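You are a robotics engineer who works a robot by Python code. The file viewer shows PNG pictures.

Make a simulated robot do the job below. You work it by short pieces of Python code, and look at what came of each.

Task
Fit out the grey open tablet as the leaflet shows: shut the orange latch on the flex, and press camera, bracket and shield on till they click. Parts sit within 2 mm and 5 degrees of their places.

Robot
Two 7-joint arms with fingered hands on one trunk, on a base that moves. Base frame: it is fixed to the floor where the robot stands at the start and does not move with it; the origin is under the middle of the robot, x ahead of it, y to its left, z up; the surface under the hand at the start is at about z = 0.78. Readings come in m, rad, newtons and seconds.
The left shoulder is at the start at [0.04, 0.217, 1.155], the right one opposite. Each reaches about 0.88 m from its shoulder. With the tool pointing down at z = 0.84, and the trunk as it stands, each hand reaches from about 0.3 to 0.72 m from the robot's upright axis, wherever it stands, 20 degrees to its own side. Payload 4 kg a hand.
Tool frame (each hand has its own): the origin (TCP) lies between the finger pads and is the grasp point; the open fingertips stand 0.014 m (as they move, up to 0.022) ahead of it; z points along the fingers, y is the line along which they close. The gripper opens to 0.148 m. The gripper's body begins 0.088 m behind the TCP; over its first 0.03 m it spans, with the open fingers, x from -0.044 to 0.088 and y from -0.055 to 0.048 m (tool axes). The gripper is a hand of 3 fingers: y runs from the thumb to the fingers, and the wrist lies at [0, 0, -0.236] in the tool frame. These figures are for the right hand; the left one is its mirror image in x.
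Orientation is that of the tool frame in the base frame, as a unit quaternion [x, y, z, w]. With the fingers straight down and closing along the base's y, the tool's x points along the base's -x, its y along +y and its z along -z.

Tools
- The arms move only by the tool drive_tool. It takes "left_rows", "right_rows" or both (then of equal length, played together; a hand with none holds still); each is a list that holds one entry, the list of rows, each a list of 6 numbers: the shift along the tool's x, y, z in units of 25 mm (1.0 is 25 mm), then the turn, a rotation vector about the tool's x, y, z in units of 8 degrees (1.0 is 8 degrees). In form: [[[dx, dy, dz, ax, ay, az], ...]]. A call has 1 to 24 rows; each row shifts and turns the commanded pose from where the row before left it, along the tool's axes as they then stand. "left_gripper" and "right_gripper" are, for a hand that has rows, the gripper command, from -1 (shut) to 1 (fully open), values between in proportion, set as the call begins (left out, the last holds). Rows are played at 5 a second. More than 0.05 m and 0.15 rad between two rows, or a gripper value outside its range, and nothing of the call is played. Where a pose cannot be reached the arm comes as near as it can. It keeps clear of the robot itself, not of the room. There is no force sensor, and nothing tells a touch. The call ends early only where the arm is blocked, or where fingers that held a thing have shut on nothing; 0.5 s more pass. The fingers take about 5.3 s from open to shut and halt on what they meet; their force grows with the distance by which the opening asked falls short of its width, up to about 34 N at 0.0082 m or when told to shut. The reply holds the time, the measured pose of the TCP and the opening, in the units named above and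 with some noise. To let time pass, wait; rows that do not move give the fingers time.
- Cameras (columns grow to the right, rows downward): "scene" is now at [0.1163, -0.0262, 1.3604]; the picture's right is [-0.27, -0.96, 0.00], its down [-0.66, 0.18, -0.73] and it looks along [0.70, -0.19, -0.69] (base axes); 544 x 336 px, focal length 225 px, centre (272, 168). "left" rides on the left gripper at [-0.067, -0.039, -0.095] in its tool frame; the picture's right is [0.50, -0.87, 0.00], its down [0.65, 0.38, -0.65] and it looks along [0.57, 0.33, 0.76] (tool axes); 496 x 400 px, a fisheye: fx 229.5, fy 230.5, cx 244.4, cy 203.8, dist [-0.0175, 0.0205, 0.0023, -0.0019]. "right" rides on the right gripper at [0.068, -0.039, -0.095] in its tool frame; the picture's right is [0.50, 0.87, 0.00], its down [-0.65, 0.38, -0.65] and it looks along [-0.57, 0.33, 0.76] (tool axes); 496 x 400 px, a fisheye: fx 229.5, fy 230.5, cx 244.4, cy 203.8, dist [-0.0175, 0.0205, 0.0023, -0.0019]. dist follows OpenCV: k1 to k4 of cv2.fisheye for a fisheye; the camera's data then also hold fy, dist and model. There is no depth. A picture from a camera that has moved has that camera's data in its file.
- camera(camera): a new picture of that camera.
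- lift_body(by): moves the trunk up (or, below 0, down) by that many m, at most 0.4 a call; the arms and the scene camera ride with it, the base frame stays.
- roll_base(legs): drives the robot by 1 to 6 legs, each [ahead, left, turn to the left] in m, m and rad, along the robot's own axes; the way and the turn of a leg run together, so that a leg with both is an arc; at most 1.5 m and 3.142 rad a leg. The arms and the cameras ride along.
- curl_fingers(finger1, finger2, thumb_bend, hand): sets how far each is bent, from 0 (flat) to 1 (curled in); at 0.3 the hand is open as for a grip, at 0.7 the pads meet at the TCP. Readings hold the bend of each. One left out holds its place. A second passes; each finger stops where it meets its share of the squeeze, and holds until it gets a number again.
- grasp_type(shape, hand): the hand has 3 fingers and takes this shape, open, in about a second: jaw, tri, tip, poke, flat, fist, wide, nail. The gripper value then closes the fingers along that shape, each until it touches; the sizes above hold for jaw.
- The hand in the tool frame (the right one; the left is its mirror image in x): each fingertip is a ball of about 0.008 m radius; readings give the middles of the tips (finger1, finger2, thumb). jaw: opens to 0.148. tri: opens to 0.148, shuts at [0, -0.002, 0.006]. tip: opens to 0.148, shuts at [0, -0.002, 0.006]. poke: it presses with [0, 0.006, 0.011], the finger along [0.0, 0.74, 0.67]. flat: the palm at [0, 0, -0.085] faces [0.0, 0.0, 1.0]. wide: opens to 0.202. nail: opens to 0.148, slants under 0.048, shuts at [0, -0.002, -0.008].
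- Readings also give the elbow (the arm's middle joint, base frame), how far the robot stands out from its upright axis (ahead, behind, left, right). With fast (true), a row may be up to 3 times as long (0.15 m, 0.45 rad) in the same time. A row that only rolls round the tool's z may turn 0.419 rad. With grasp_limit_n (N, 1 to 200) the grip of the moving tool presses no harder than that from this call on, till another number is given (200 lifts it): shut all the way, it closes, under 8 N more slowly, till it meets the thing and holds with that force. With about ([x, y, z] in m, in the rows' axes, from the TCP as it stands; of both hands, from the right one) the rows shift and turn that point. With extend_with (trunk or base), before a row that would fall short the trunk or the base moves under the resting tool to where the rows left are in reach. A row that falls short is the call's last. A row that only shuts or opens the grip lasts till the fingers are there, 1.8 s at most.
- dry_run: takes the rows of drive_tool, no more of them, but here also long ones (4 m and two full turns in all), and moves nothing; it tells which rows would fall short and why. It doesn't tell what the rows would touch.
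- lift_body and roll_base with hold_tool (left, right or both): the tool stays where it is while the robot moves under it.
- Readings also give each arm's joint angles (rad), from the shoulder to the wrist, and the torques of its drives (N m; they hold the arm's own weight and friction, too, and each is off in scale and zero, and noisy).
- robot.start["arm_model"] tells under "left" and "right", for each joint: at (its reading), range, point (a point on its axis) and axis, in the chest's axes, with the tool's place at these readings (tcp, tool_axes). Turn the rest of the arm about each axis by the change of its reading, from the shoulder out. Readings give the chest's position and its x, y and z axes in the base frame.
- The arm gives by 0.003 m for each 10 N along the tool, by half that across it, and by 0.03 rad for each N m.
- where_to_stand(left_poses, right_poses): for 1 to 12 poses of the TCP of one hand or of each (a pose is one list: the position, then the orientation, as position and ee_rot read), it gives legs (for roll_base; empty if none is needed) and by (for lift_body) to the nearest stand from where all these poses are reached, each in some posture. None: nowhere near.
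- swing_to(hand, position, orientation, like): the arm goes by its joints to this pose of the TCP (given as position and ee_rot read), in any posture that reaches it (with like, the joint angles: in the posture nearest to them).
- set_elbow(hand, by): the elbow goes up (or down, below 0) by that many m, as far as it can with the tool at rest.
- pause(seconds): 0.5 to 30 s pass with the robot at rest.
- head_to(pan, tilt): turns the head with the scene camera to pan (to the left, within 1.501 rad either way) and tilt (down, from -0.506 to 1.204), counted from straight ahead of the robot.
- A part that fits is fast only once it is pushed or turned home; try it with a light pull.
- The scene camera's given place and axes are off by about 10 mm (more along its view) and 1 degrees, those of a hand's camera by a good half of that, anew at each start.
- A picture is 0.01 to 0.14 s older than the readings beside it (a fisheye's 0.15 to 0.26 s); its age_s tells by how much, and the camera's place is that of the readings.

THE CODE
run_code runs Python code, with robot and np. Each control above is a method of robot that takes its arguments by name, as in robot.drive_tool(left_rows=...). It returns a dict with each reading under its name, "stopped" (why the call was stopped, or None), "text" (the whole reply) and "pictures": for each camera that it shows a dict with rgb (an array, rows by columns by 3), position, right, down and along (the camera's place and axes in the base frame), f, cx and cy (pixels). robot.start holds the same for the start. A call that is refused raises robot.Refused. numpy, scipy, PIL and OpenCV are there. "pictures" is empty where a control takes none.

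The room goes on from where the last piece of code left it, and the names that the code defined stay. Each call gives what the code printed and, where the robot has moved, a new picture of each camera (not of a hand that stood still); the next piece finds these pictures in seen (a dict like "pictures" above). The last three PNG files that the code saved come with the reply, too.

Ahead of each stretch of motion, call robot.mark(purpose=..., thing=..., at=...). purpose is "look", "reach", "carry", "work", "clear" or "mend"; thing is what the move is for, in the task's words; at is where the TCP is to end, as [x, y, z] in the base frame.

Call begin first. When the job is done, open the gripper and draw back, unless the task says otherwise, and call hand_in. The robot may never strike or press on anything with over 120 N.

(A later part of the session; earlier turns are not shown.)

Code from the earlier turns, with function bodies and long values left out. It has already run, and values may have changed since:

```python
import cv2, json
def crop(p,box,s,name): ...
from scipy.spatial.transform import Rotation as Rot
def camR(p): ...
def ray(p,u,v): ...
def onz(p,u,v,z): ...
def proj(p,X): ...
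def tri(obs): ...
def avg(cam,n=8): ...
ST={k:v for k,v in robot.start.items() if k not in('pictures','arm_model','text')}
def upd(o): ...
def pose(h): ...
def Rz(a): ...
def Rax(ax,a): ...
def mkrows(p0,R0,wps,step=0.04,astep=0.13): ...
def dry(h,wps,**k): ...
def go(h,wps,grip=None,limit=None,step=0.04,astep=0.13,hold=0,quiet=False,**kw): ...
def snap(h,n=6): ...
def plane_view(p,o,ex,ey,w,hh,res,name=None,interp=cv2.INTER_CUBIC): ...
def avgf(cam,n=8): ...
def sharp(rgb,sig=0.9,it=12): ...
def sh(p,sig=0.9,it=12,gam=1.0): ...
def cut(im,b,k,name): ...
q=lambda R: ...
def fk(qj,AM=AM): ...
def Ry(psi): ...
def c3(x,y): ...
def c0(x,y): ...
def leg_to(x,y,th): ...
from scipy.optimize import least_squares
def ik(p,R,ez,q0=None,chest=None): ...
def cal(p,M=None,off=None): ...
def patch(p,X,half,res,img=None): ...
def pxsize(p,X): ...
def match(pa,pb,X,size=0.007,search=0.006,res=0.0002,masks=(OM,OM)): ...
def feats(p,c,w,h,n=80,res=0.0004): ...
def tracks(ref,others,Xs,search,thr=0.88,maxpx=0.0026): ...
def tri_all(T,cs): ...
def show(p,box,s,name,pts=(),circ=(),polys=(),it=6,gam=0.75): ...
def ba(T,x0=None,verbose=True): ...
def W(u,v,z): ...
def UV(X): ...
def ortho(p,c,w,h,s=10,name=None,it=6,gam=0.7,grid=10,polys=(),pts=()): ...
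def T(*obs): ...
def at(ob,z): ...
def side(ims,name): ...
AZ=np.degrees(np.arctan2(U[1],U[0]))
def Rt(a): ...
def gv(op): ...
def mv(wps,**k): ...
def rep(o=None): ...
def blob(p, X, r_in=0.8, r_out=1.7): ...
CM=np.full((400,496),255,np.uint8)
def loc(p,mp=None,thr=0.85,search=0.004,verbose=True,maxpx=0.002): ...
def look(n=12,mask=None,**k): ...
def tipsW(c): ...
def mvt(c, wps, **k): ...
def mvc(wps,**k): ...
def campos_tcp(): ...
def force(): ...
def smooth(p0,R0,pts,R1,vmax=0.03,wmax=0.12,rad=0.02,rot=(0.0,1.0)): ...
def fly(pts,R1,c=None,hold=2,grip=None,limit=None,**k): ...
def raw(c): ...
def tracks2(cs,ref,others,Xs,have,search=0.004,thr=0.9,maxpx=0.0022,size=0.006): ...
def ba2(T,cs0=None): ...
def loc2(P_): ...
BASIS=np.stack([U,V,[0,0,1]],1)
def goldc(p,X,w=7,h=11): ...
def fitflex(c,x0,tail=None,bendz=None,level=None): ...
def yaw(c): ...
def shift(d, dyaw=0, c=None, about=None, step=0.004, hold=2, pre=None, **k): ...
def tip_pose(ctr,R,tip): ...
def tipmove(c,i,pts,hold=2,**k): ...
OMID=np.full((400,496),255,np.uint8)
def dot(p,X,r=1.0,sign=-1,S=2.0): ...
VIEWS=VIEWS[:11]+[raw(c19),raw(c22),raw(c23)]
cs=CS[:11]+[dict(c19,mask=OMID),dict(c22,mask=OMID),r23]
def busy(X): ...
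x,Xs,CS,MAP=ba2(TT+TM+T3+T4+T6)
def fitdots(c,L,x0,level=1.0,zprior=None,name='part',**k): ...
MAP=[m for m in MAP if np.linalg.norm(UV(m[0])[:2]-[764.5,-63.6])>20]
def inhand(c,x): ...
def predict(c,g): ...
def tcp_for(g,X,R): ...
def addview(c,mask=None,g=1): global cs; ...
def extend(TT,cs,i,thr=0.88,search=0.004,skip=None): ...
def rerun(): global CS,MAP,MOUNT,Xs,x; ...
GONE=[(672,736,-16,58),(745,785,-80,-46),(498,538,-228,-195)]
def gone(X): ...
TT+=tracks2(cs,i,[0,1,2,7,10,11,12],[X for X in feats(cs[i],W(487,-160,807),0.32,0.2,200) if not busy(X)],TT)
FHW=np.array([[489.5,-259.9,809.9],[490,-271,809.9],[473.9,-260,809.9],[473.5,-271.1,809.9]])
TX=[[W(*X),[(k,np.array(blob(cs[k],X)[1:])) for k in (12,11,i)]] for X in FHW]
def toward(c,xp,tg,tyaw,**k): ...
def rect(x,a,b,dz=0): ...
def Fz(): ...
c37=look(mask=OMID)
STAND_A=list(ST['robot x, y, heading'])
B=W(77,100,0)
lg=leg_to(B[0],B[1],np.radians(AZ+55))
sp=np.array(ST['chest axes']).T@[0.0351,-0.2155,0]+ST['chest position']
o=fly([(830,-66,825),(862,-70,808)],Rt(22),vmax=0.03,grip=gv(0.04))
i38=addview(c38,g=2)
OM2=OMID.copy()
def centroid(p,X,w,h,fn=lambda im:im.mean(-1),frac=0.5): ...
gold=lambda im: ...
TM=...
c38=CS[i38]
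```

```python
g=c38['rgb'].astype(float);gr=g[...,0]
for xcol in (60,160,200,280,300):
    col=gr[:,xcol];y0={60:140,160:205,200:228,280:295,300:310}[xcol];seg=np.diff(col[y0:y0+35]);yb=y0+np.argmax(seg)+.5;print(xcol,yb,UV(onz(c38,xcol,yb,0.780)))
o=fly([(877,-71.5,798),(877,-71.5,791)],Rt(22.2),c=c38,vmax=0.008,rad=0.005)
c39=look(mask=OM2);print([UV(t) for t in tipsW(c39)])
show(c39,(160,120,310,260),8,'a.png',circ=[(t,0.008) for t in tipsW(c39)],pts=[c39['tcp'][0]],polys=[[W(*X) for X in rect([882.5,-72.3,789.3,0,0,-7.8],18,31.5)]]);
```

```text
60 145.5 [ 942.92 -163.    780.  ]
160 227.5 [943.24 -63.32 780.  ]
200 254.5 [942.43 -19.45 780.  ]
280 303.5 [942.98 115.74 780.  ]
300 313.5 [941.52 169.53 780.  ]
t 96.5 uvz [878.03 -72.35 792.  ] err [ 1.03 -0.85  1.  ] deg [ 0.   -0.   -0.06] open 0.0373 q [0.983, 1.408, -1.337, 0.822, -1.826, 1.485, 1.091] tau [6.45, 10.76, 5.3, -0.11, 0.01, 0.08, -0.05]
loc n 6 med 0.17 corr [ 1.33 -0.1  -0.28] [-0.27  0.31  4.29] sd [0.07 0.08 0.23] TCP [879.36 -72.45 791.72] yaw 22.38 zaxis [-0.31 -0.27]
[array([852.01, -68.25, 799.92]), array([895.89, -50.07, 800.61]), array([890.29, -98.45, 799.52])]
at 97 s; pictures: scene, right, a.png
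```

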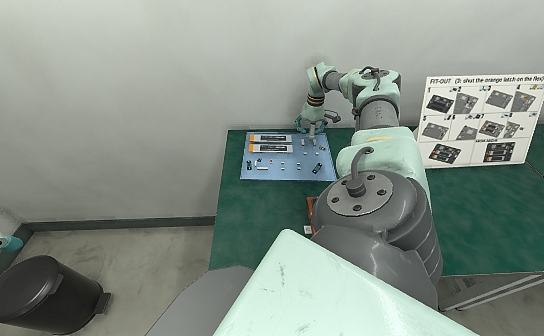

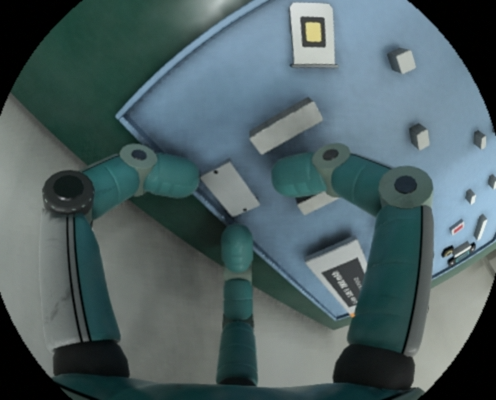

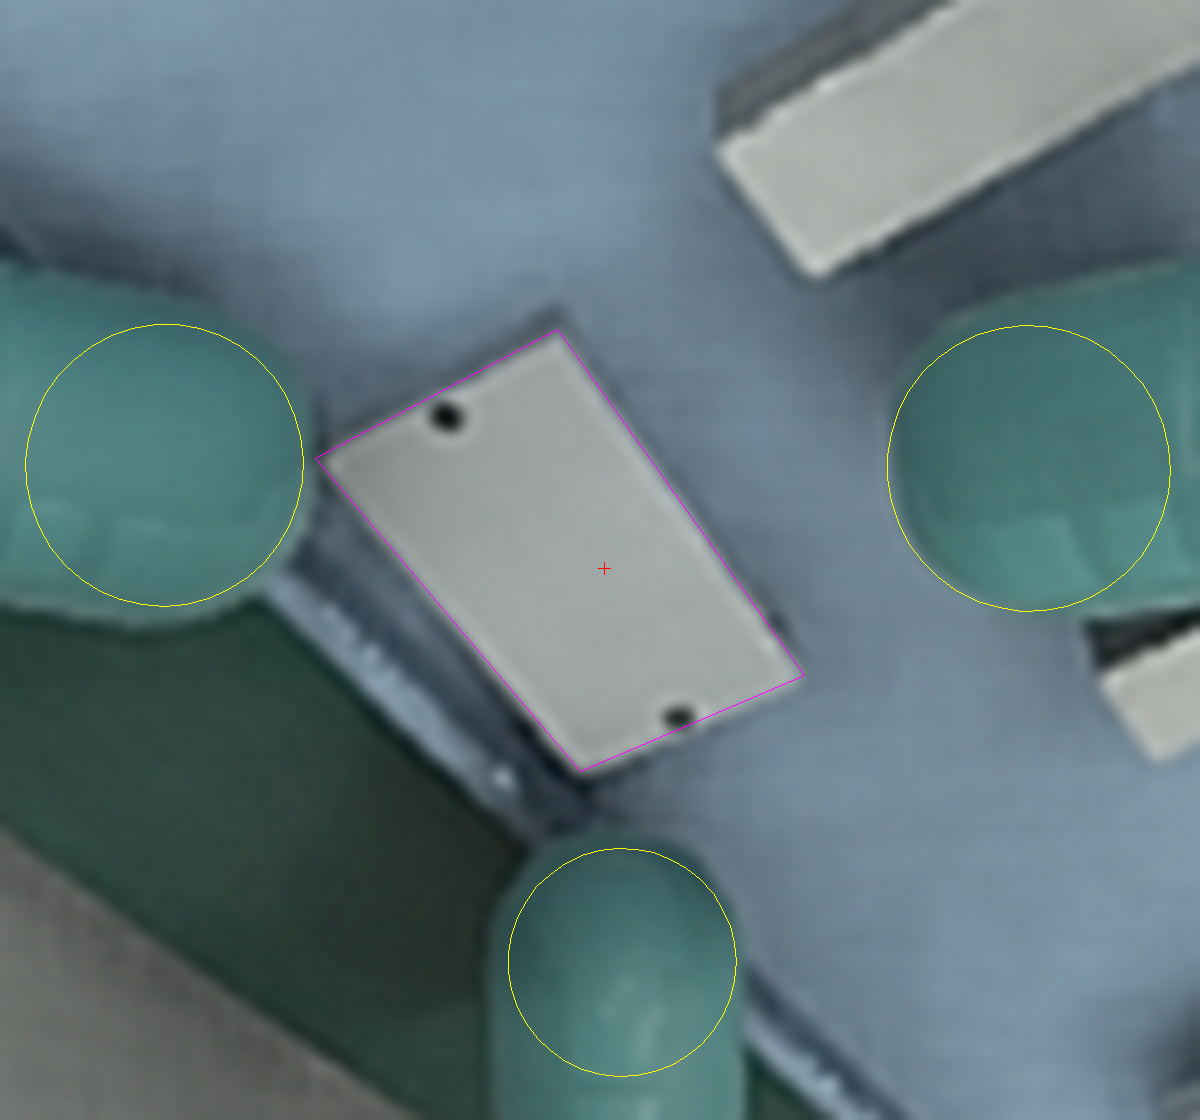

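```python
h1=at(dot(c39,(884.5,-57.8,789.3),r=0.75,S=1),789.3);h2=at(dot(c39,(880.5,-86.5,789.3),r=0.75,S=1),789.3);print(h1,h2,np.linalg.norm(h1-h2),(h1+h2)/2,np.degrees(np.arctan2(h1[0]-h2[0],h1[1]-h2[1])))
SHL=np.linalg.norm(h1-h2);SHH=np.array([[0,SHL/2,0],[0,-SHL/2,0]])
GONE.append((865,900,-95,-50));MAP=[m for m in MAP if not gone(m[0])]
o=fly([(876.3,-71.4,790),(876.3,-71.4,786.7)],Rt(22.2),c=c39,vmax=0.004,rad=0.002,hold=0)
o=mvc([],grip=-1,limit=5,hold=2)
c40=look(mask=OM2&CM);print(c40['tips'],np.linalg.norm(c40['tips'][:,:2],axis=1))
show(c40,(160,120,310,260),8,'a.png',circ=[(t,0.008) for t in tipsW(c40)],pts=[c40['tcp'][0]],polys=[[W(*X) for X in rect([882.5,-72.3,789.3,0,0,-7.8],18,31.5)]]);
```

```text
[884.85 -57.7  789.3 ] [880.8 -86.1 789.3] 28.68732298420332 [882.825 -71.9   789.3  ] 8.115979657988326
t 97.5 uvz [873.72 -71.64 785.3 ] err [-2.58 -0.24 -1.4 ] deg [-0.    0.   -0.06] open 0.0373 q [0.963, 1.415, -1.337, 0.85, -1.81, 1.463, 1.117] tau [6.33, 10.8, 5.24, -0.71, 0.1, 0.01, -0.1]
t 99.6 uvz [873.82 -71.62 785.2 ] err [-2.48 -0.22 -1.5 ] deg [-0.    0.   -0.06] open 0.022 q [0.963, 1.415, -1.337, 0.85, -1.81, 1.461, 1.117] tau [6.31, 11.26, 5.25, -0.2, 0.02, 0.14, -0.06]
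loc n 5 med 0.05 corr [1.73 0.09 1.43] [0.57 0.54 4.68] sd [0.06 0.09 0.23] TCP [875.55 -71.53 786.63] yaw 22.40 zaxis [-0.54  0.57]
[[ 0.0054  0.0026 -0.0085]
 [-0.0233  0.0134 -0.0079]
 [ 0.0001 -0.0239 -0.0088]] [0.006  0.0269 0.0239]
at 100 s; pictures: scene, right, a.png
```

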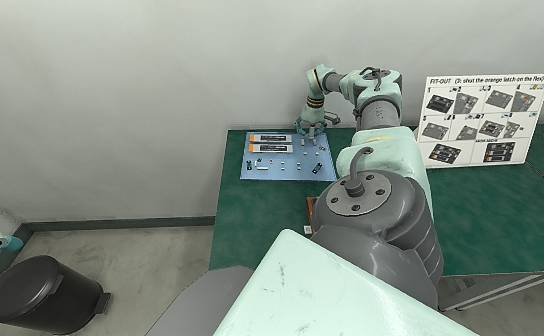

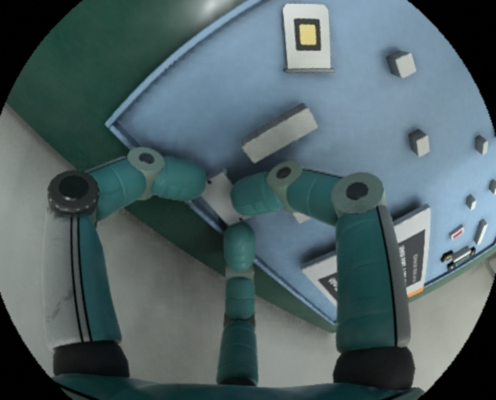

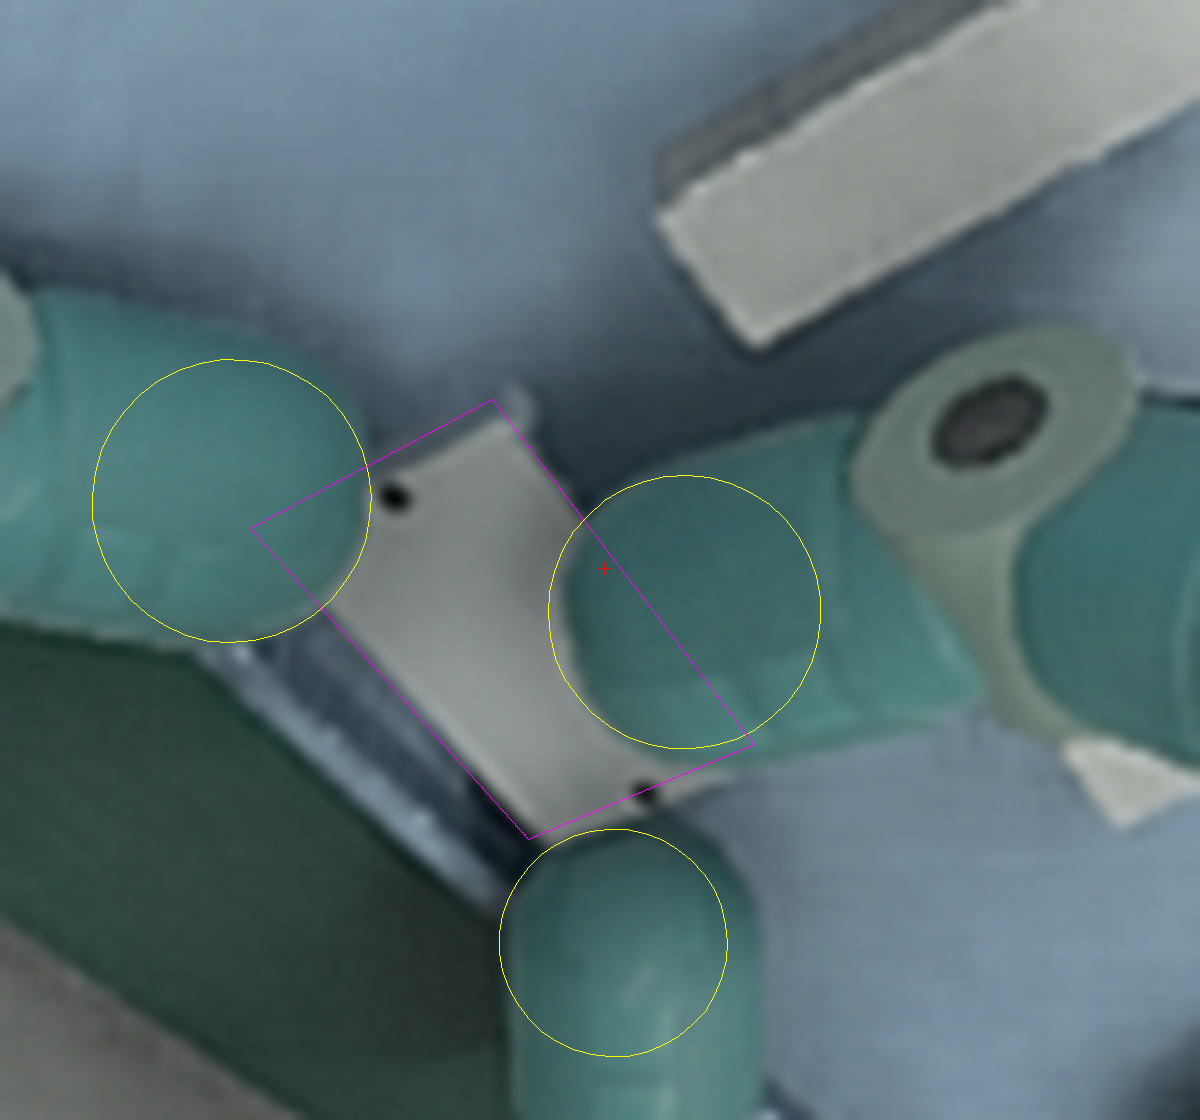

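```python
robot.mark(purpose='carry',thing='shield',at=W(481.5,-271,812).tolist())
o=shift((0,0,7),c=c40,step=0.002)
c41=look(mask=OM2&CM);print(c41['tips'],np.linalg.norm(c41['tips'][:,:2],axis=1))
side([show(c,(185,150,275,245),8,None) for c in (c40,c41)],'a.png')
```

```text
t 101.0 uvz [874.89 -72.44 793.6 ] err [-0.66 -0.91 -0.03] deg [-0.03 -0.03 -0.15] open 0.0214 q [0.977, 1.424, -1.335, 0.86, -1.827, 1.48, 1.115] tau [6.69, 11.62, 5.2, -0.22, -0.03, -0.06, 0.0]
loc n 5 med 0.11 corr [ 1.17  0.64 -0.22] [-0.48  0.44  2.95] sd [0.07 0.09 0.22] TCP [876.06 -71.8  793.38] yaw 22.42 zaxis [-0.44 -0.49]
[[ 0.0054  0.0026 -0.0085]
 [-0.0233  0.0134 -0.0079]
 [ 0.0001 -0.0239 -0.0088]] [0.006  0.0269 0.0239]
at 101 s; pictures: scene, right, a.png
```

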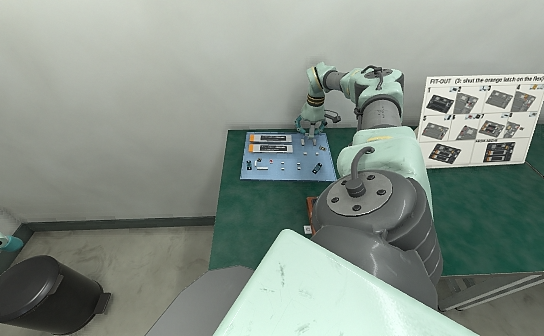

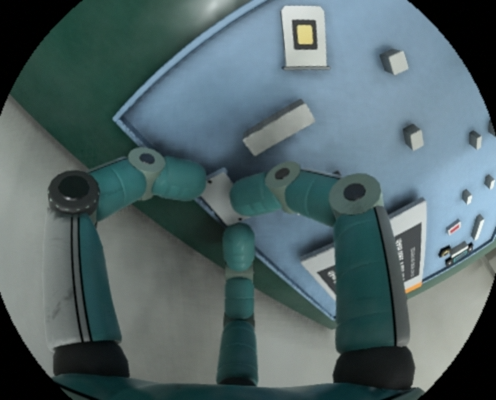

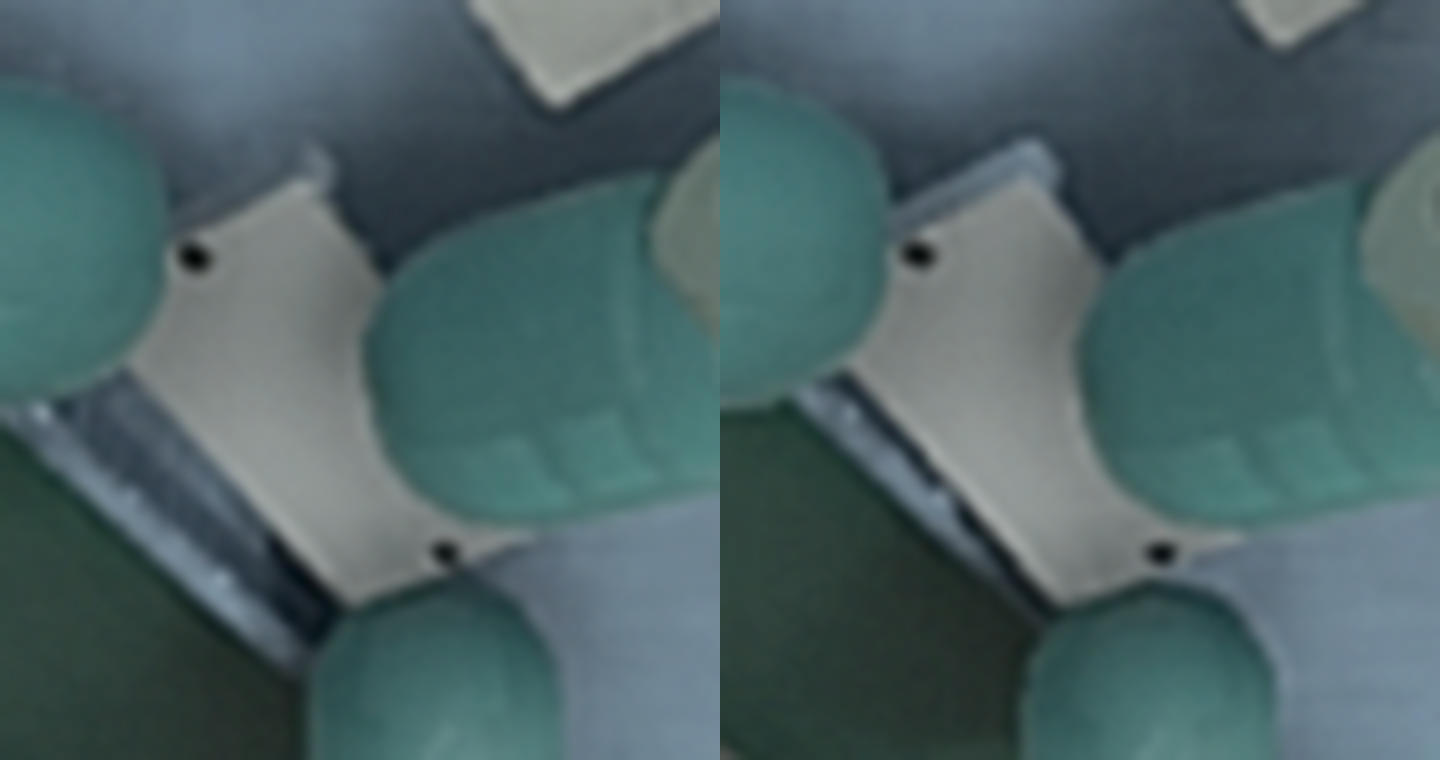

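```python
for ez in (1.08,1.15,1.22): print(ik(W(481.5,-271,812),Rt(120),ez,np.array([1.1,2.1,-1.6,2.2,-2.1,1.2,0.5])))
dry('right',[(W(850,-72,830),Rt(22.4)),(W(481.5,-271,835),Rt(120)),(W(481.5,-271,805),Rt(120))]);
```

```text
(array([ 1.7677,  2.8124, -1.8629,  2.1969, -2.4244,  1.8115, -0.7082]), np.float64(2.544084734545926e-12), array([ 0.1433, -0.3803,  1.08  ]))
(array([ 1.5483,  2.7388, -1.966 ,  2.1969, -2.2225,  1.4632, -0.4913]), np.float64(2.7842311789427754e-15), array([ 0.1617, -0.3951,  1.15  ]))
(array([ 1.3089,  2.6365, -2.0597,  2.1969, -2.0533,  1.1005, -0.2974]), np.float64(3.894454203567932e-15), array([ 0.2017, -0.3998,  1.22  ]))
17 every row is in reach
right fingertips at the last pose, as now bent (base frame): [[0.42, -0.358, 0.811], [0.4, -0.335, 0.811], [0.444, -0.345, 0.812]]
at 101 s; pictures: scene
```

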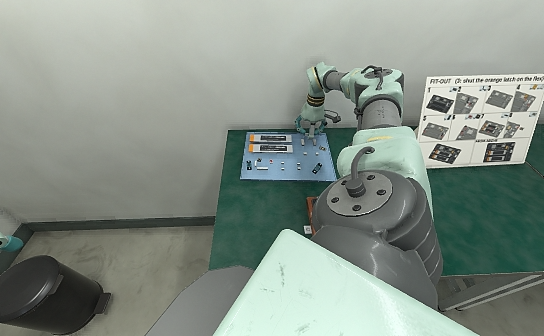

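```python
def ride(Xuv,a,frm,to):
    # where a hand pose at stand `frm` is when the base stands at `to`
    d=np.degrees(to[2]-frm[2]);p=W(*Xuv);p=Rz(d)@(p-[frm[0],frm[1],0])+[to[0],to[1],0];return tuple(UV(p)),a+d
pt,a_=ride((481.5,-271,836),120,STAND_A,ST['robot x, y, heading']);print(pt,a_)
o=fly([(872,-72,825),(800,-76,836),pt],Rt(a_),c=c41,vmax=0.025,rot=(0.15,1))
STAND_B=list(ST['robot x, y, heading'])
o=upd(robot.roll_base(legs=[leg_to(*STAND_A)]));print(o['stopped'],o['robot x, y, heading'],STAND_A)
o=upd(robot.pause(seconds=0.5))
CMD={h:pose(h) for h in('left','right')};rep(o)
def intab(X):
    u,v,z=UV(X);return 388<u<563 and -279<v<-30
MAP=[m for m in MAP if intab(m[0]) or UV(m[0])[0]>640]
SM=OM2&CM
c42=look(mask=SM)
side([show(c,(185,150,275,245),8,None) for c in (c41,c42)],'a.png')
```

```text
(np.float64(630.76), np.float64(-102.69), np.float64(836.0)) 145.38203032429547
t 108.7 uvz [ 628.65 -102.19  835.1 ] err [-2.11  0.5  -0.9 ] deg [ 0.02  0.11 -0.52] open 0.0218 q [0.927, 2.053, -1.567, 2.129, -1.923, 1.087, -0.192] tau [-2.1, 9.06, 6.35, 0.35, 0.12, 0.05, -0.12]
None [0.0951, 0.13, 0.328] [0.0945, 0.1311, 0.333]
t 111.0 uvz [ 479.36 -270.3   835.4 ] err [0. 0. 0.] deg [0. 0. 0.] open 0.021 q [0.927, 2.051, -1.567, 2.129, -1.923, 1.087, -0.192] tau [-1.39, 9.1, 6.0, 0.65, 0.06, 0.05, -0.08]
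loc n 10 med 0.24 corr [ 0.7   0.08 -0.44] [-0.69  0.33  0.28] sd [0.08 0.11 0.19] TCP [ 480.06 -270.23  834.96] yaw 119.32 zaxis [2.33 0.27]
at 111 s; pictures: scene, right, left, a.png
```

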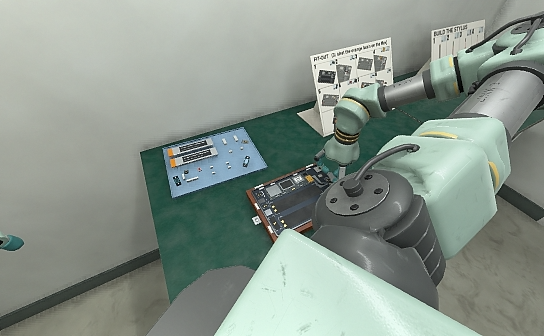

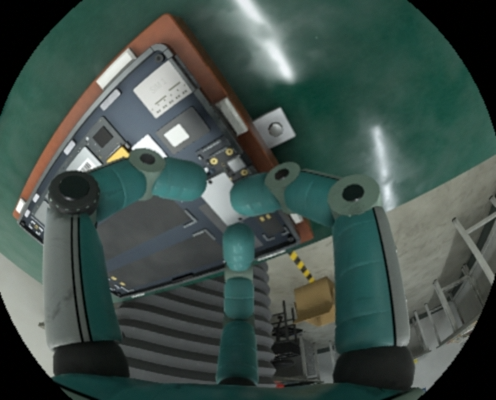

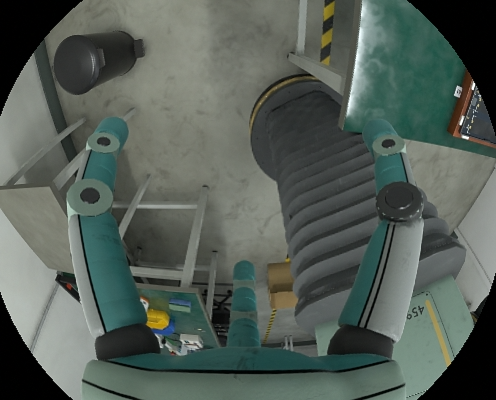

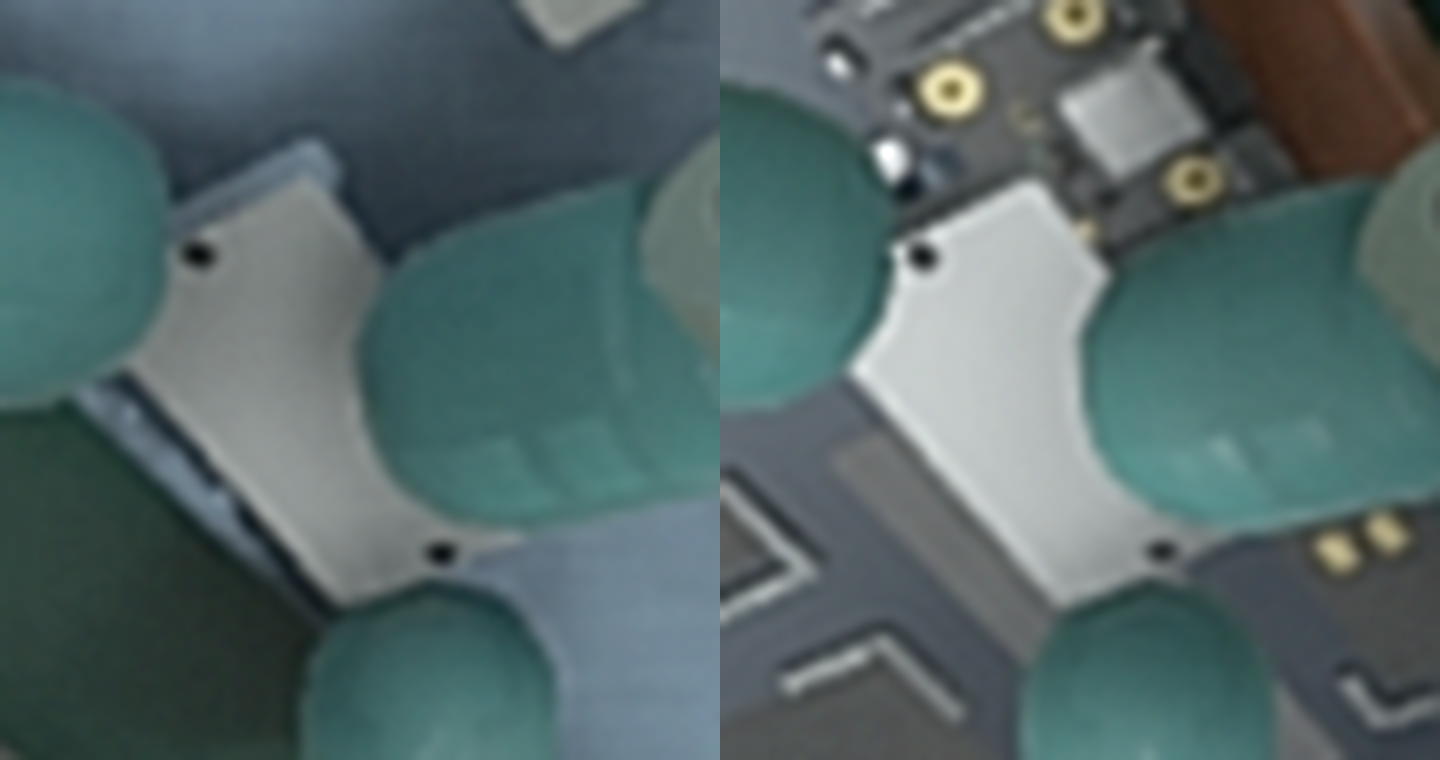

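```python
SM2=SM.copy();cv2.fillPoly(SM2,[np.array([(195,165),(235,163),(260,225),(200,230)],np.int32)],0)
for c_,m_,g_ in ((c37,OMID,3),(c42,SM2,4)):
    i=addview(c_,mask=m_,g=g_);CS=cs
    print(extend(TT,cs,i,skip=lambda X:gone(X) or not intab(X)))
i37,i42=i-1,i
for k in (0,1,2,3): TX[k][1].append((i37,np.array(blob(cs[i37],FHW[k])[1:])))
for k in (0,1,3): TX[k][1].append((i42,np.array(blob(cs[i42],FHW[k])[1:])))
for X in [(430.3,-261.5,806),(430.3,-266.5,806)]:
    TX.append([W(*X),[(k,np.array(dot(cs[k],X,r=1.6,sign=1,S=1.8)[1:])) for k in (10,11,12,14,i37,i42)]])
rerun();print(UV(Xs[-8:]));c42=CS[i42];print(UV(c42['tcp'][0]),yaw(c42))
MAP=[m for m in MAP if intab(m[0]) or UV(m[0])[0]>640]
from scipy.ndimage import map_coordinates
def P_(x,L): return (Rot.from_rotvec(np.r_[x[3:5],0],degrees=True).as_matrix()@Rz(x[5])@np.atleast_2d(L).T).T+x[:3]
def isfinger(rgb):
    f=cv2.GaussianBlur(rgb.astype(np.float32),(0,0),0.6);m=((f[...,1]>1.28*f[...,0])&(f[...,1]>0.93*f[...,2])).astype(np.uint8)
    m=cv2.morphologyEx(m,cv2.MORPH_OPEN,np.ones((7,7),np.uint8));return cv2.dilate(m,np.ones((5,5),np.uint8))>0
def fitedges(c,segs,x0,dots=None,zsd=0.4,level=1.0,rng=(3,1.5,1.2),dk={},usemask=True,name='part',sd=0.25):
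    im=c['rgb'].astype(np.float32);fm=isfinger(c['rgb']) if usemask else np.zeros(im.shape[:2],bool);x0=np.array(x0,float);x=x0.copy()
    L=[];D=[]
    for a,b in segs:
        a=np.array(a,float);b=np.array(b,float);n=max(2,int(np.linalg.norm(b-a)/1.2))
        for t in np.linspace(0,1,n): L.append(a+(b-a)*t);D.append((b-a)/np.linalg.norm(b-a))
    L=np.array(L);D=np.array(D);pr=lambda x,L:proj(c,P_(x,L)@BASIS.T*1e-3)
    for rg in rng:
        p=pr(x,L);t=pr(x,L+D*.2)-p;n=np.stack([t[:,1],-t[:,0]],1);n/=np.linalg.norm(n,axis=1,keepdims=True)
        s_=np.arange(-rg-.5,rg+.501,0.1);Q=p[:,None]+n[:,None]*s_[None,:,None]
        prof=np.stack([map_coordinates(im[...,k],[Q[...,1],Q[...,0]],order=3,mode='nearest') for k in range(3)],-1)
        gm=np.linalg.norm(prof[:,10:]-prof[:,:-10],axis=-1);j=gm.argmax(1);off=s_[5:-5][j]
        E=p+n*off[:,None];ok=(gm.max(1)>8)&(j>0)&(j<gm.shape[1]-1)&~fm[np.clip(E[:,1].round().astype(int),0,399),np.clip(E[:,0].round().astype(int),0,495)]&(np.hypot(E[:,0]-244.4,E[:,1]-203.8)<254)&(E[:,1]>2)
        ob=np.array([dot(c,X,**dk)[1:] for X in P_(x,dots)]) if dots is not None else None
        def f(x):
            r=np.sum((pr(x,L[ok])-E[ok])*n[ok],1)/sd;r=np.sign(r)*np.sqrt(2*np.log1p(r**2/2))
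            r=np.r_[r,(x[2]-x0[2])/zsd,(x[3:5]-x0[3:5])/level,(x[:2]-x0[:2])/5]
            return r if ob is None else np.r_[r,((pr(x,dots)-ob)/0.12).ravel()]
        r=least_squares(f,x);x=r.x
    print(name,np.round(x,2),'sd',np.round(np.sqrt(np.diag(np.linalg.inv(r.jac.T@r.jac))),2),'n',ok.sum(),'med px',np.round(np.median(np.abs(r.fun[:ok.sum()]))*sd,2));return x
def box(a,b,m=1.5,z=0,c=(0,0)):
    a/=2;b/=2;c=np.array([*c,z]);return [(c+p,c+q_) for p,q_ in [([a,-b+m,0],[a,b-m,0]),([-a,-b+m,0],[-a,b-m,0]),([-a+m,b,0],[a-m,b,0]),([-a+m,-b,0],[a-m,-b,0])]]
SHH=np.array([[SHL/2,0,0],[-SHL/2,0,0]]);SHE=box(31.4,17.8)
fitedges(c39,SHE,[882.8,-71.9,789.3,0,0,82],dots=SHH,dk=dict(r=.75,S=1),zsd=3,level=3)
for c_,x0 in ((c40,[882.5,-70.9,789.3,0,0,82]),(c41,[883,-71.2,795.8,0,0,82]),(c42,[479.5,-263.3,837.4,0,0,0])):
    xs=fitedges(c_,SHE,x0,dots=SHH,dk=dict(r=.75,S=1),zsd=3,level=3);print(xs[2]-UV(c_['tcp'][0])[2])
side([ortho(c,(481.5,-264.5,810),32,46,15,gam=0.6,grid=5) for c in (CS[11],CS[i37],c42)],'a.png')
```

```text
15
11
[ -3.4768   6.3677   3.6454 -11.252    1.0955   4.6879] 
sd [0.2559 0.2381 0.4408 0.8226 0.9577 1.5196] 
 [[ 0.25 -0.1  -0.04  1.01  0.43  0.78]
 [-0.   -0.    0.   -0.    0.    0.  ]
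 [ 0.59 -0.56  0.04 -0.19 -0.41 -1.71]
 [ 0.28  0.1  -0.36 -0.01  0.17 -0.21]
 [ 0.52  0.02 -0.17  0.08  0.6  -0.32]
 [ 0.16  0.05  0.26  1.03  0.31 -1.13]
 [-0.65  0.68 -2.14  1.26  1.81  1.99]
 [ 0.76 -1.59  0.35  1.97 -1.6  14.39]
 [ 0.11 -0.19 -0.03 -1.09 -0.11  2.08]
 [ 0.25 -1.14 -1.28 -0.18  0.83  1.4 ]
 [-0.73  0.46  0.   -0.44 -1.56 -0.9 ]
 [-0.03 -0.3  -1.09 -0.21  2.29  1.46]
 [-0.07  0.21  0.84 -0.22  0.66 -1.5 ]
 [-0.37 -0.68 -0.09  0.58  0.45 -0.47]
 [ 0.28  0.39 -1.49 -0.24  1.34  1.08]
 [ 1.24  0.27  0.03  1.36 -1.58  1.39]
 [-0.79  0.25 -1.65  2.01 -0.12 -0.42]
 [-0.1  -1.45  0.21 -4.95 -1.17  0.16]
 [-0.42  1.01  1.54  2.08 -0.86 -1.24]
 [-0.5   0.53  1.52 -0.72  0.73 -1.44]
 [ 0.21 -0.2   0.05 -0.34 -0.62 -0.57]
 [ 0.1   0.03 -0.51 -0.15  0.45 -0.14]
 [ 0.19  0.01 -0.24  0.03  1.12 -0.3 ]] 
med 0.08961020339123547 n per view [66 27 61 21 50 37 35 34 31 31 30 54 40 42 26 13 21 16]
[[ 489.45 -260.15  810.23]
 [ 489.91 -271.29  810.22]
 [ 473.78 -260.15  810.16]
 [ 473.34 -271.29  810.29]
 [ 807.48 -113.42  786.93]
 [ 884.54  -57.88  789.21]
 [ 430.42 -260.86  807.72]
 [ 430.35 -265.86  807.71]]
[ 479.55 -270.26  835.16] 119.286190491138
part [882.01 -72.7  790.67  -0.53  -0.38  81.69] sd [0.19 0.2  0.37 0.31 0.52 0.17] n 67 med px 0.1
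part [882.44 -70.78 789.31   0.88   1.57  83.18] sd [0.46 0.47 0.77 0.62 0.94 0.38] n 32 med px 0.1
2.6817421811113036
part [882.33 -71.62 796.92  -0.53  -0.44  81.48] sd [0.45 0.46 0.75 0.55 1.04 0.33] n 29 med px 0.11
3.536781934634405
part [ 478.02 -263.14  837.07    3.13   -0.12   -1.44] sd [0.5  0.39 0.74 1.05 0.63 0.3 ] n 30 med px 0.09
1.9116721005651698
at 111 s; pictures: a.png
```

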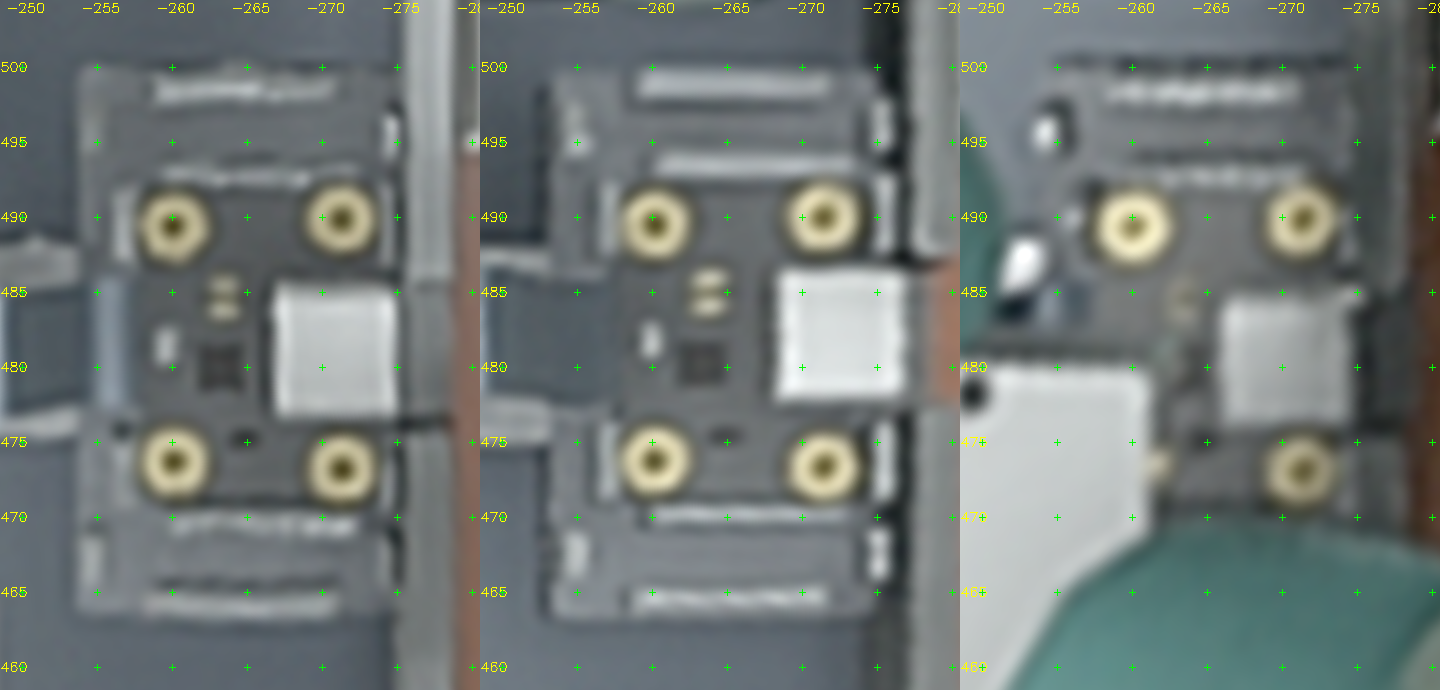

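```python
xs=fitedges(c42,SHE,[478.3,-263.4,UV(c42['tcp'][0])[2]+2.5,0,0,-1.2],dots=SHH,dk=dict(r=.75,S=1),zsd=.3,level=1.5)
G=inhand(c42,xs)
o=toward(c42,xs,(481.4,-264.7,817),-0.1,step=0.004,pre=6)
c43=look(mask=SM2)
xs=fitedges(c43,SHE,predict(c43,G),dots=SHH,dk=dict(r=.75,S=1),zsd=.3,level=1.5)
show(c43,(180,130,290,245),10,'a.png',polys=[[W(*X) for X in rect([481.4,-264.7,810.2,0,0,-0.1],33.2,19)],[W(*X) for X in rect(xs,31.4,17.8)],[W(*X) for X in rect(xs,31.4,17.8,-4.4)]],gam=0.6);
```

```text
part [ 478.42 -263.42  837.63    2.09   -0.51   -1.71] sd [0.19 0.14 0.27 0.55 0.32 0.19] n 32 med px 0.08
t 112.7 uvz [ 483.36 -273.72  814.5 ] err [ 0.64 -2.21 -0.02] deg [ 0.05  0.3  -0.13] open 0.021 q [0.922, 2.009, -1.618, 2.093, -1.936, 1.031, -0.19] tau [-1.49, 9.29, 5.69, 0.9, -0.02, -0.02, -0.02]
loc n 4 med 0.2 corr [-0.09  1.74  0.45] [-0.54 -0.68  3.87] sd [0.09 0.12 0.21] TCP [ 483.28 -271.98  814.95] yaw 120.99 zaxis [-2.97  1.1 ]
part [ 481.39 -265.32  817.41    3.56   -0.37   -0.03] sd [0.19 0.14 0.27 0.58 0.34 0.19] n 28 med px 0.1
at 113 s; pictures: scene, right, a.png
```

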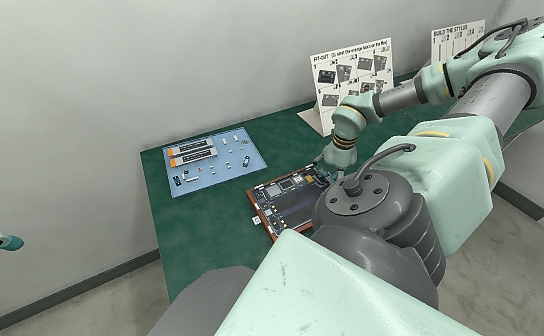

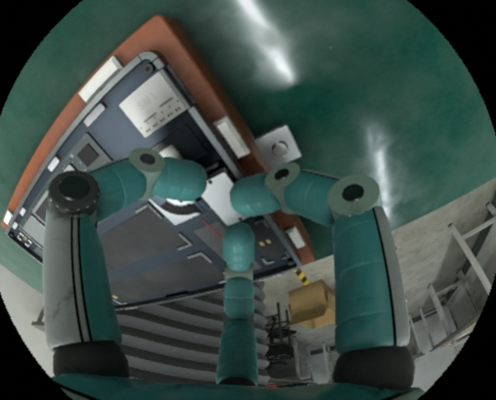

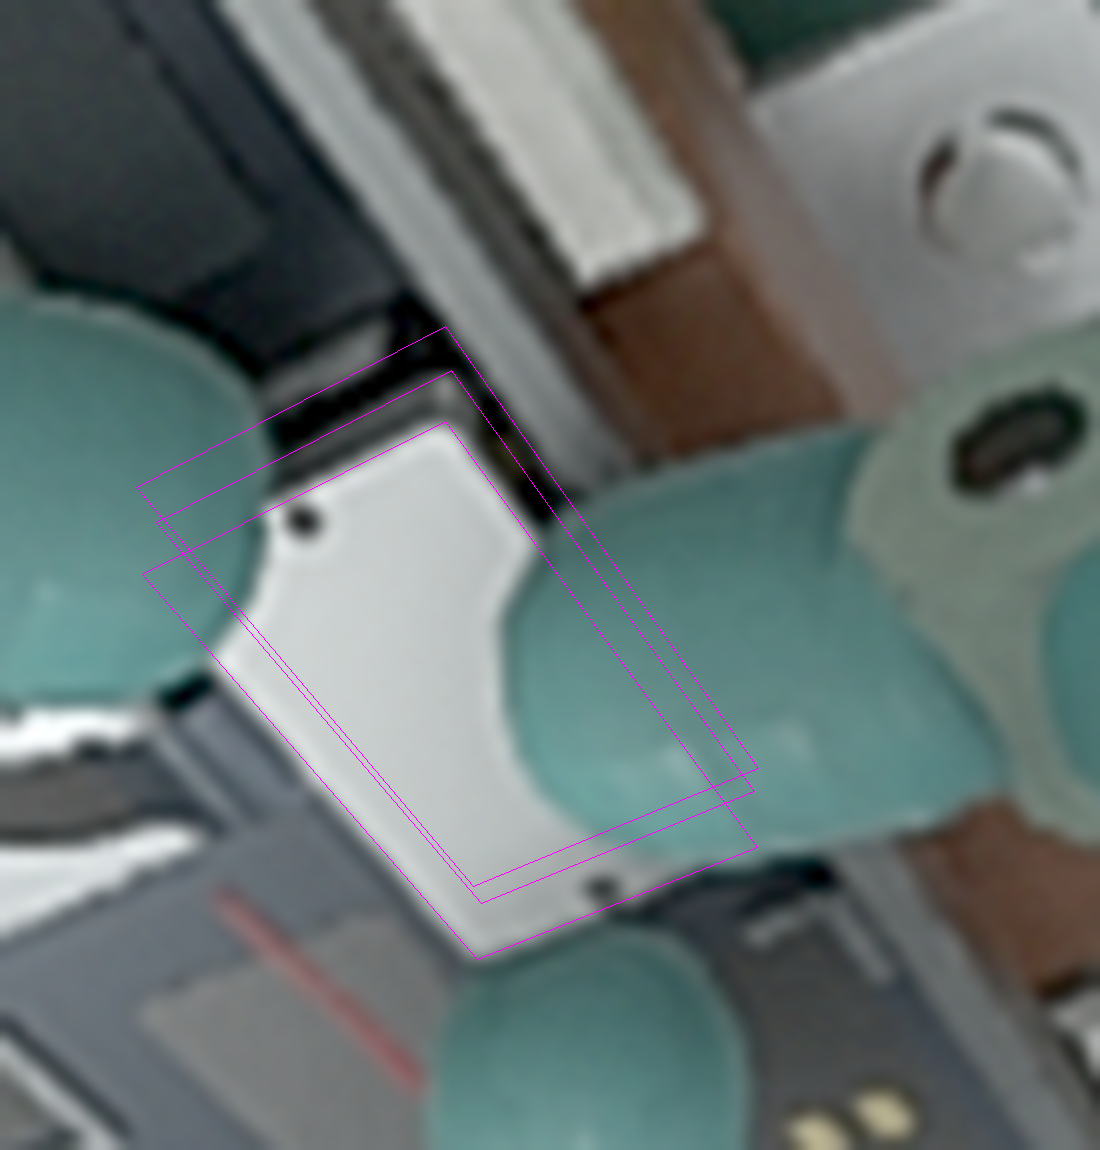

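```python
def reloc(c,*refs,**k):
    mp=[(X,r) for X,_ in MAP for r in refs if 3<proj(r,X)[0]<492 and 3<proj(r,X)[1]<396]
    return loc(raw(c),mp=mp,**k)
c43=reloc(c43,c42,thr=0.85)
for X,uv in c43['ob']: print(UV(X),np.round(proj(c43,X)-uv,2))
xs=fitedges(c43,SHE,predict(c43,G),dots=SHH,dk=dict(r=.75,S=1),zsd=.3,level=1.5)
side([ortho(c,(492,-264.5,810),40,46,15,gam=0.5,grid=5) for c in (c42,c43)],'a.png')
```

```text
loc n 9 med 0.1 corr [-0.13  1.92  0.49] [-0.96  0.61  2.22] sd [0.05 0.08 0.14] TCP [ 483.24 -271.8   814.99] yaw 120.90 zaxis [-4.26  0.68]
[ 551.47 -275.77  812.77] [-0.02  0.1 ]
[ 548.85 -251.86  811.89] [-0.01 -0.02]
[ 411.62 -271.18  811.56] [0.1  0.18]
[ 534.48 -263.45  812.06] [-0.09  0.08]
[ 402.17 -272.08  811.96] [-0.07 -0.1 ]
[ 556.42 -272.78  813.12] [-0.01 -0.04]
[ 553.33 -218.47  803.69] [ 0.47 -1.03]
[ 549.4  -251.76  811.89] [-0.02 -0.02]
[ 556.63 -273.13  813.17] [-0.01 -0.02]
part [ 481.36 -265.14  817.44    3.63   -0.29   -0.11] sd [0.19 0.14 0.27 0.58 0.34 0.19] n 28 med px 0.1
at 113 s; pictures: a.png
```

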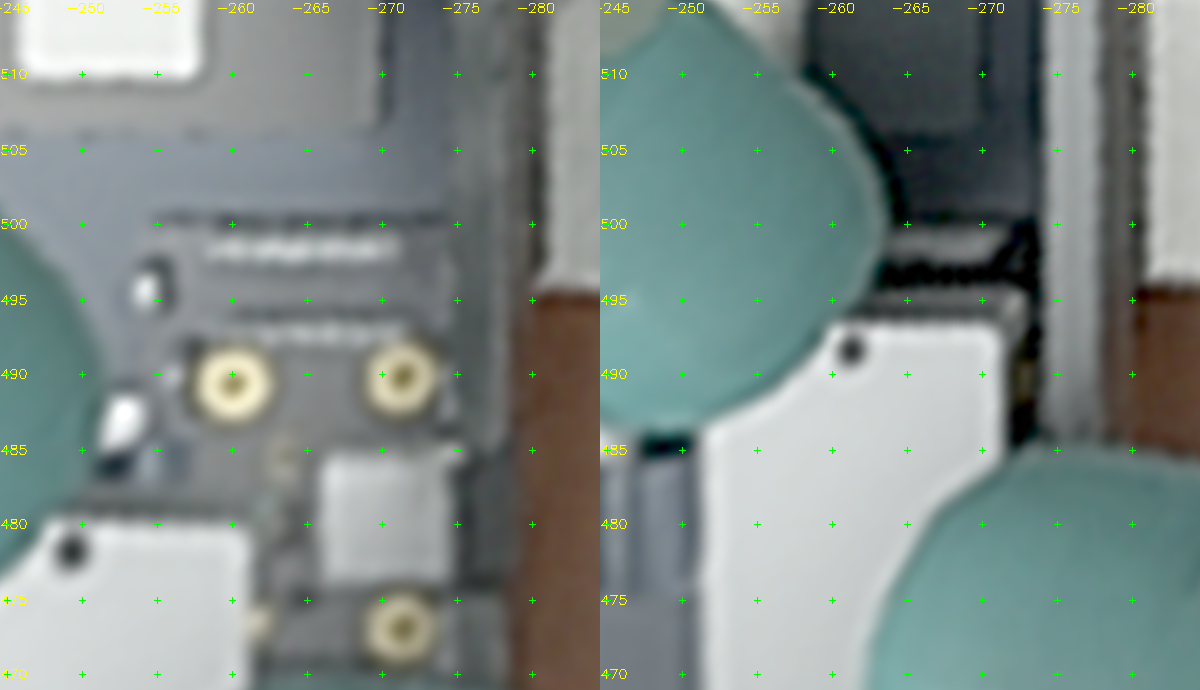

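```python
G=inhand(c43,xs)
o=shift((0.0,0.3,-4.2),0,c=c43,step=0.0012)
c44=snap('right',12);c44['mask']=SM2;c44=reloc(c44,c42,c43);print(c44['tips'])
xs=fitedges(c44,SHE,predict(c44,G),dots=SHH,dk=dict(r=.75,S=1),zsd=.5,level=2)
side([ortho(c,(484,-264.5,810),40,56,15,gam=0.5,grid=5) for c in (c43,c44)],'a.png')
```

```text
t 114.0 uvz [ 482.82 -271.38  810.5 ] err [-0.41  0.12 -0.29] deg [ 0.05 -0.04 -0.13] open 0.022 q [0.922, 2.002, -1.625, 2.089, -1.941, 1.023, -0.183] tau [-1.21, 8.46, 5.13, 0.35, 0.15, -0.14, -0.12]
loc n 19 med 0.06 corr [ 0.42 -0.08  0.84] [-1.49  1.31  2.06] sd [0.04 0.05 0.1 ] TCP [ 483.25 -271.46  811.34] yaw 120.89 zaxis [-4.96  0.14]
[[ 0.0051  0.0033 -0.0078]
 [-0.0231  0.0131 -0.0076]
 [ 0.0001 -0.0239 -0.0088]]
part [ 480.91 -264.52  813.5     3.04    1.72    1.06] sd [0.28 0.21 0.41 0.7  0.45 0.23] n 29 med px 0.08
at 114 s; pictures: scene, a.png
```

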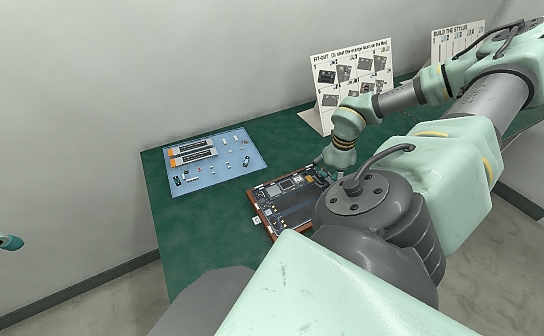

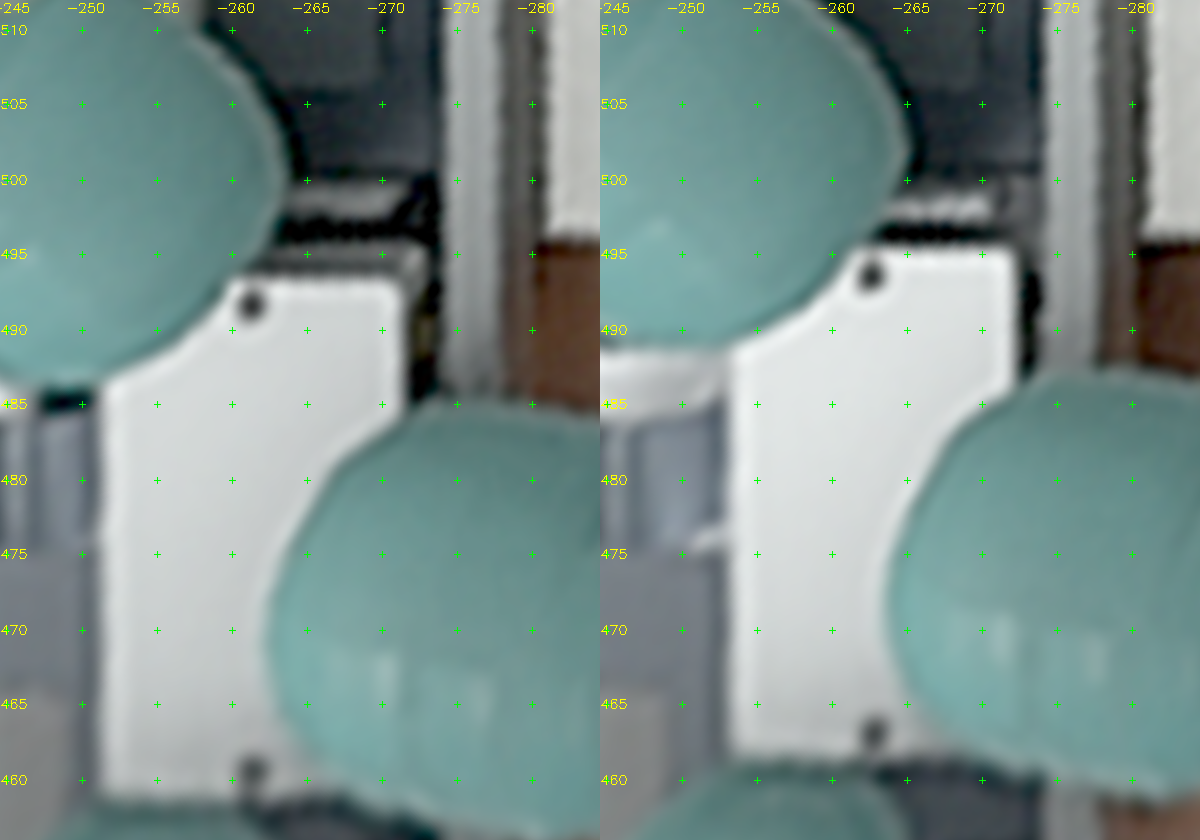

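```python
robot.mark(purpose='clear',thing='shield',at=W(483,-271,819).tolist())
o=mvc([],grip=gv(0.046),hold=1)
o=fly([(483.2,-271.5,817.5),(481.4,-264.7,819)],Rt(120.9),vmax=0.005,rad=0.003)
c45=snap('right',12);c45['mask']=SM2;c45=reloc(c45,c42,c43);print(c45['tips'])
xs=fitedges(c45,SHE,[481.2,-264.6,813.5,0,0,0.5],dots=SHH,dk=dict(r=.75,S=1),zsd=.5,level=3)
ortho(c45,(484,-264.5,810),40,56,18,'a.png',gam=0.5,grid=5);
```

```text
t 115.5 uvz [ 483.54 -272.47  809.4 ] err [ 0.3  -0.96 -1.39] deg [ 0.1   0.07 -0.13] open 0.0499 q [0.92, 2.0, -1.628, 2.086, -1.937, 1.021, -0.185] tau [-1.44, 8.75, 4.94, 1.94, 0.06, -0.04, -0.03]
t 117.4 uvz [ 481.62 -264.99  817.3 ] err [ 0.22 -0.29 -1.7 ] deg [-0.14 -0.31 -0.04] open 0.0485 q [0.915, 2.012, -1.602, 2.126, -1.962, 1.04, -0.154] tau [-0.74, 10.15, 5.29, 0.8, 0.15, -0.09, -0.11]
loc n 19 med 0.11 corr [-0.37  0.91  0.97] [-1.46  2.02 -0.63] sd [0.04 0.05 0.1 ] TCP [ 481.25 -264.09  818.27] yaw 120.83 zaxis [ 3.45 -3.92]
[[ 0.028   0.0154 -0.0079]
 [-0.0264  0.0157 -0.0083]
 [-0.0003 -0.031  -0.0082]]
part [ 481.9  -265.39  814.9     2.28    0.64    0.16] sd [0.2  0.13 0.34 0.62 0.33 0.15] n 70 med px 0.18
at 117 s; pictures: scene, right, a.png
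```

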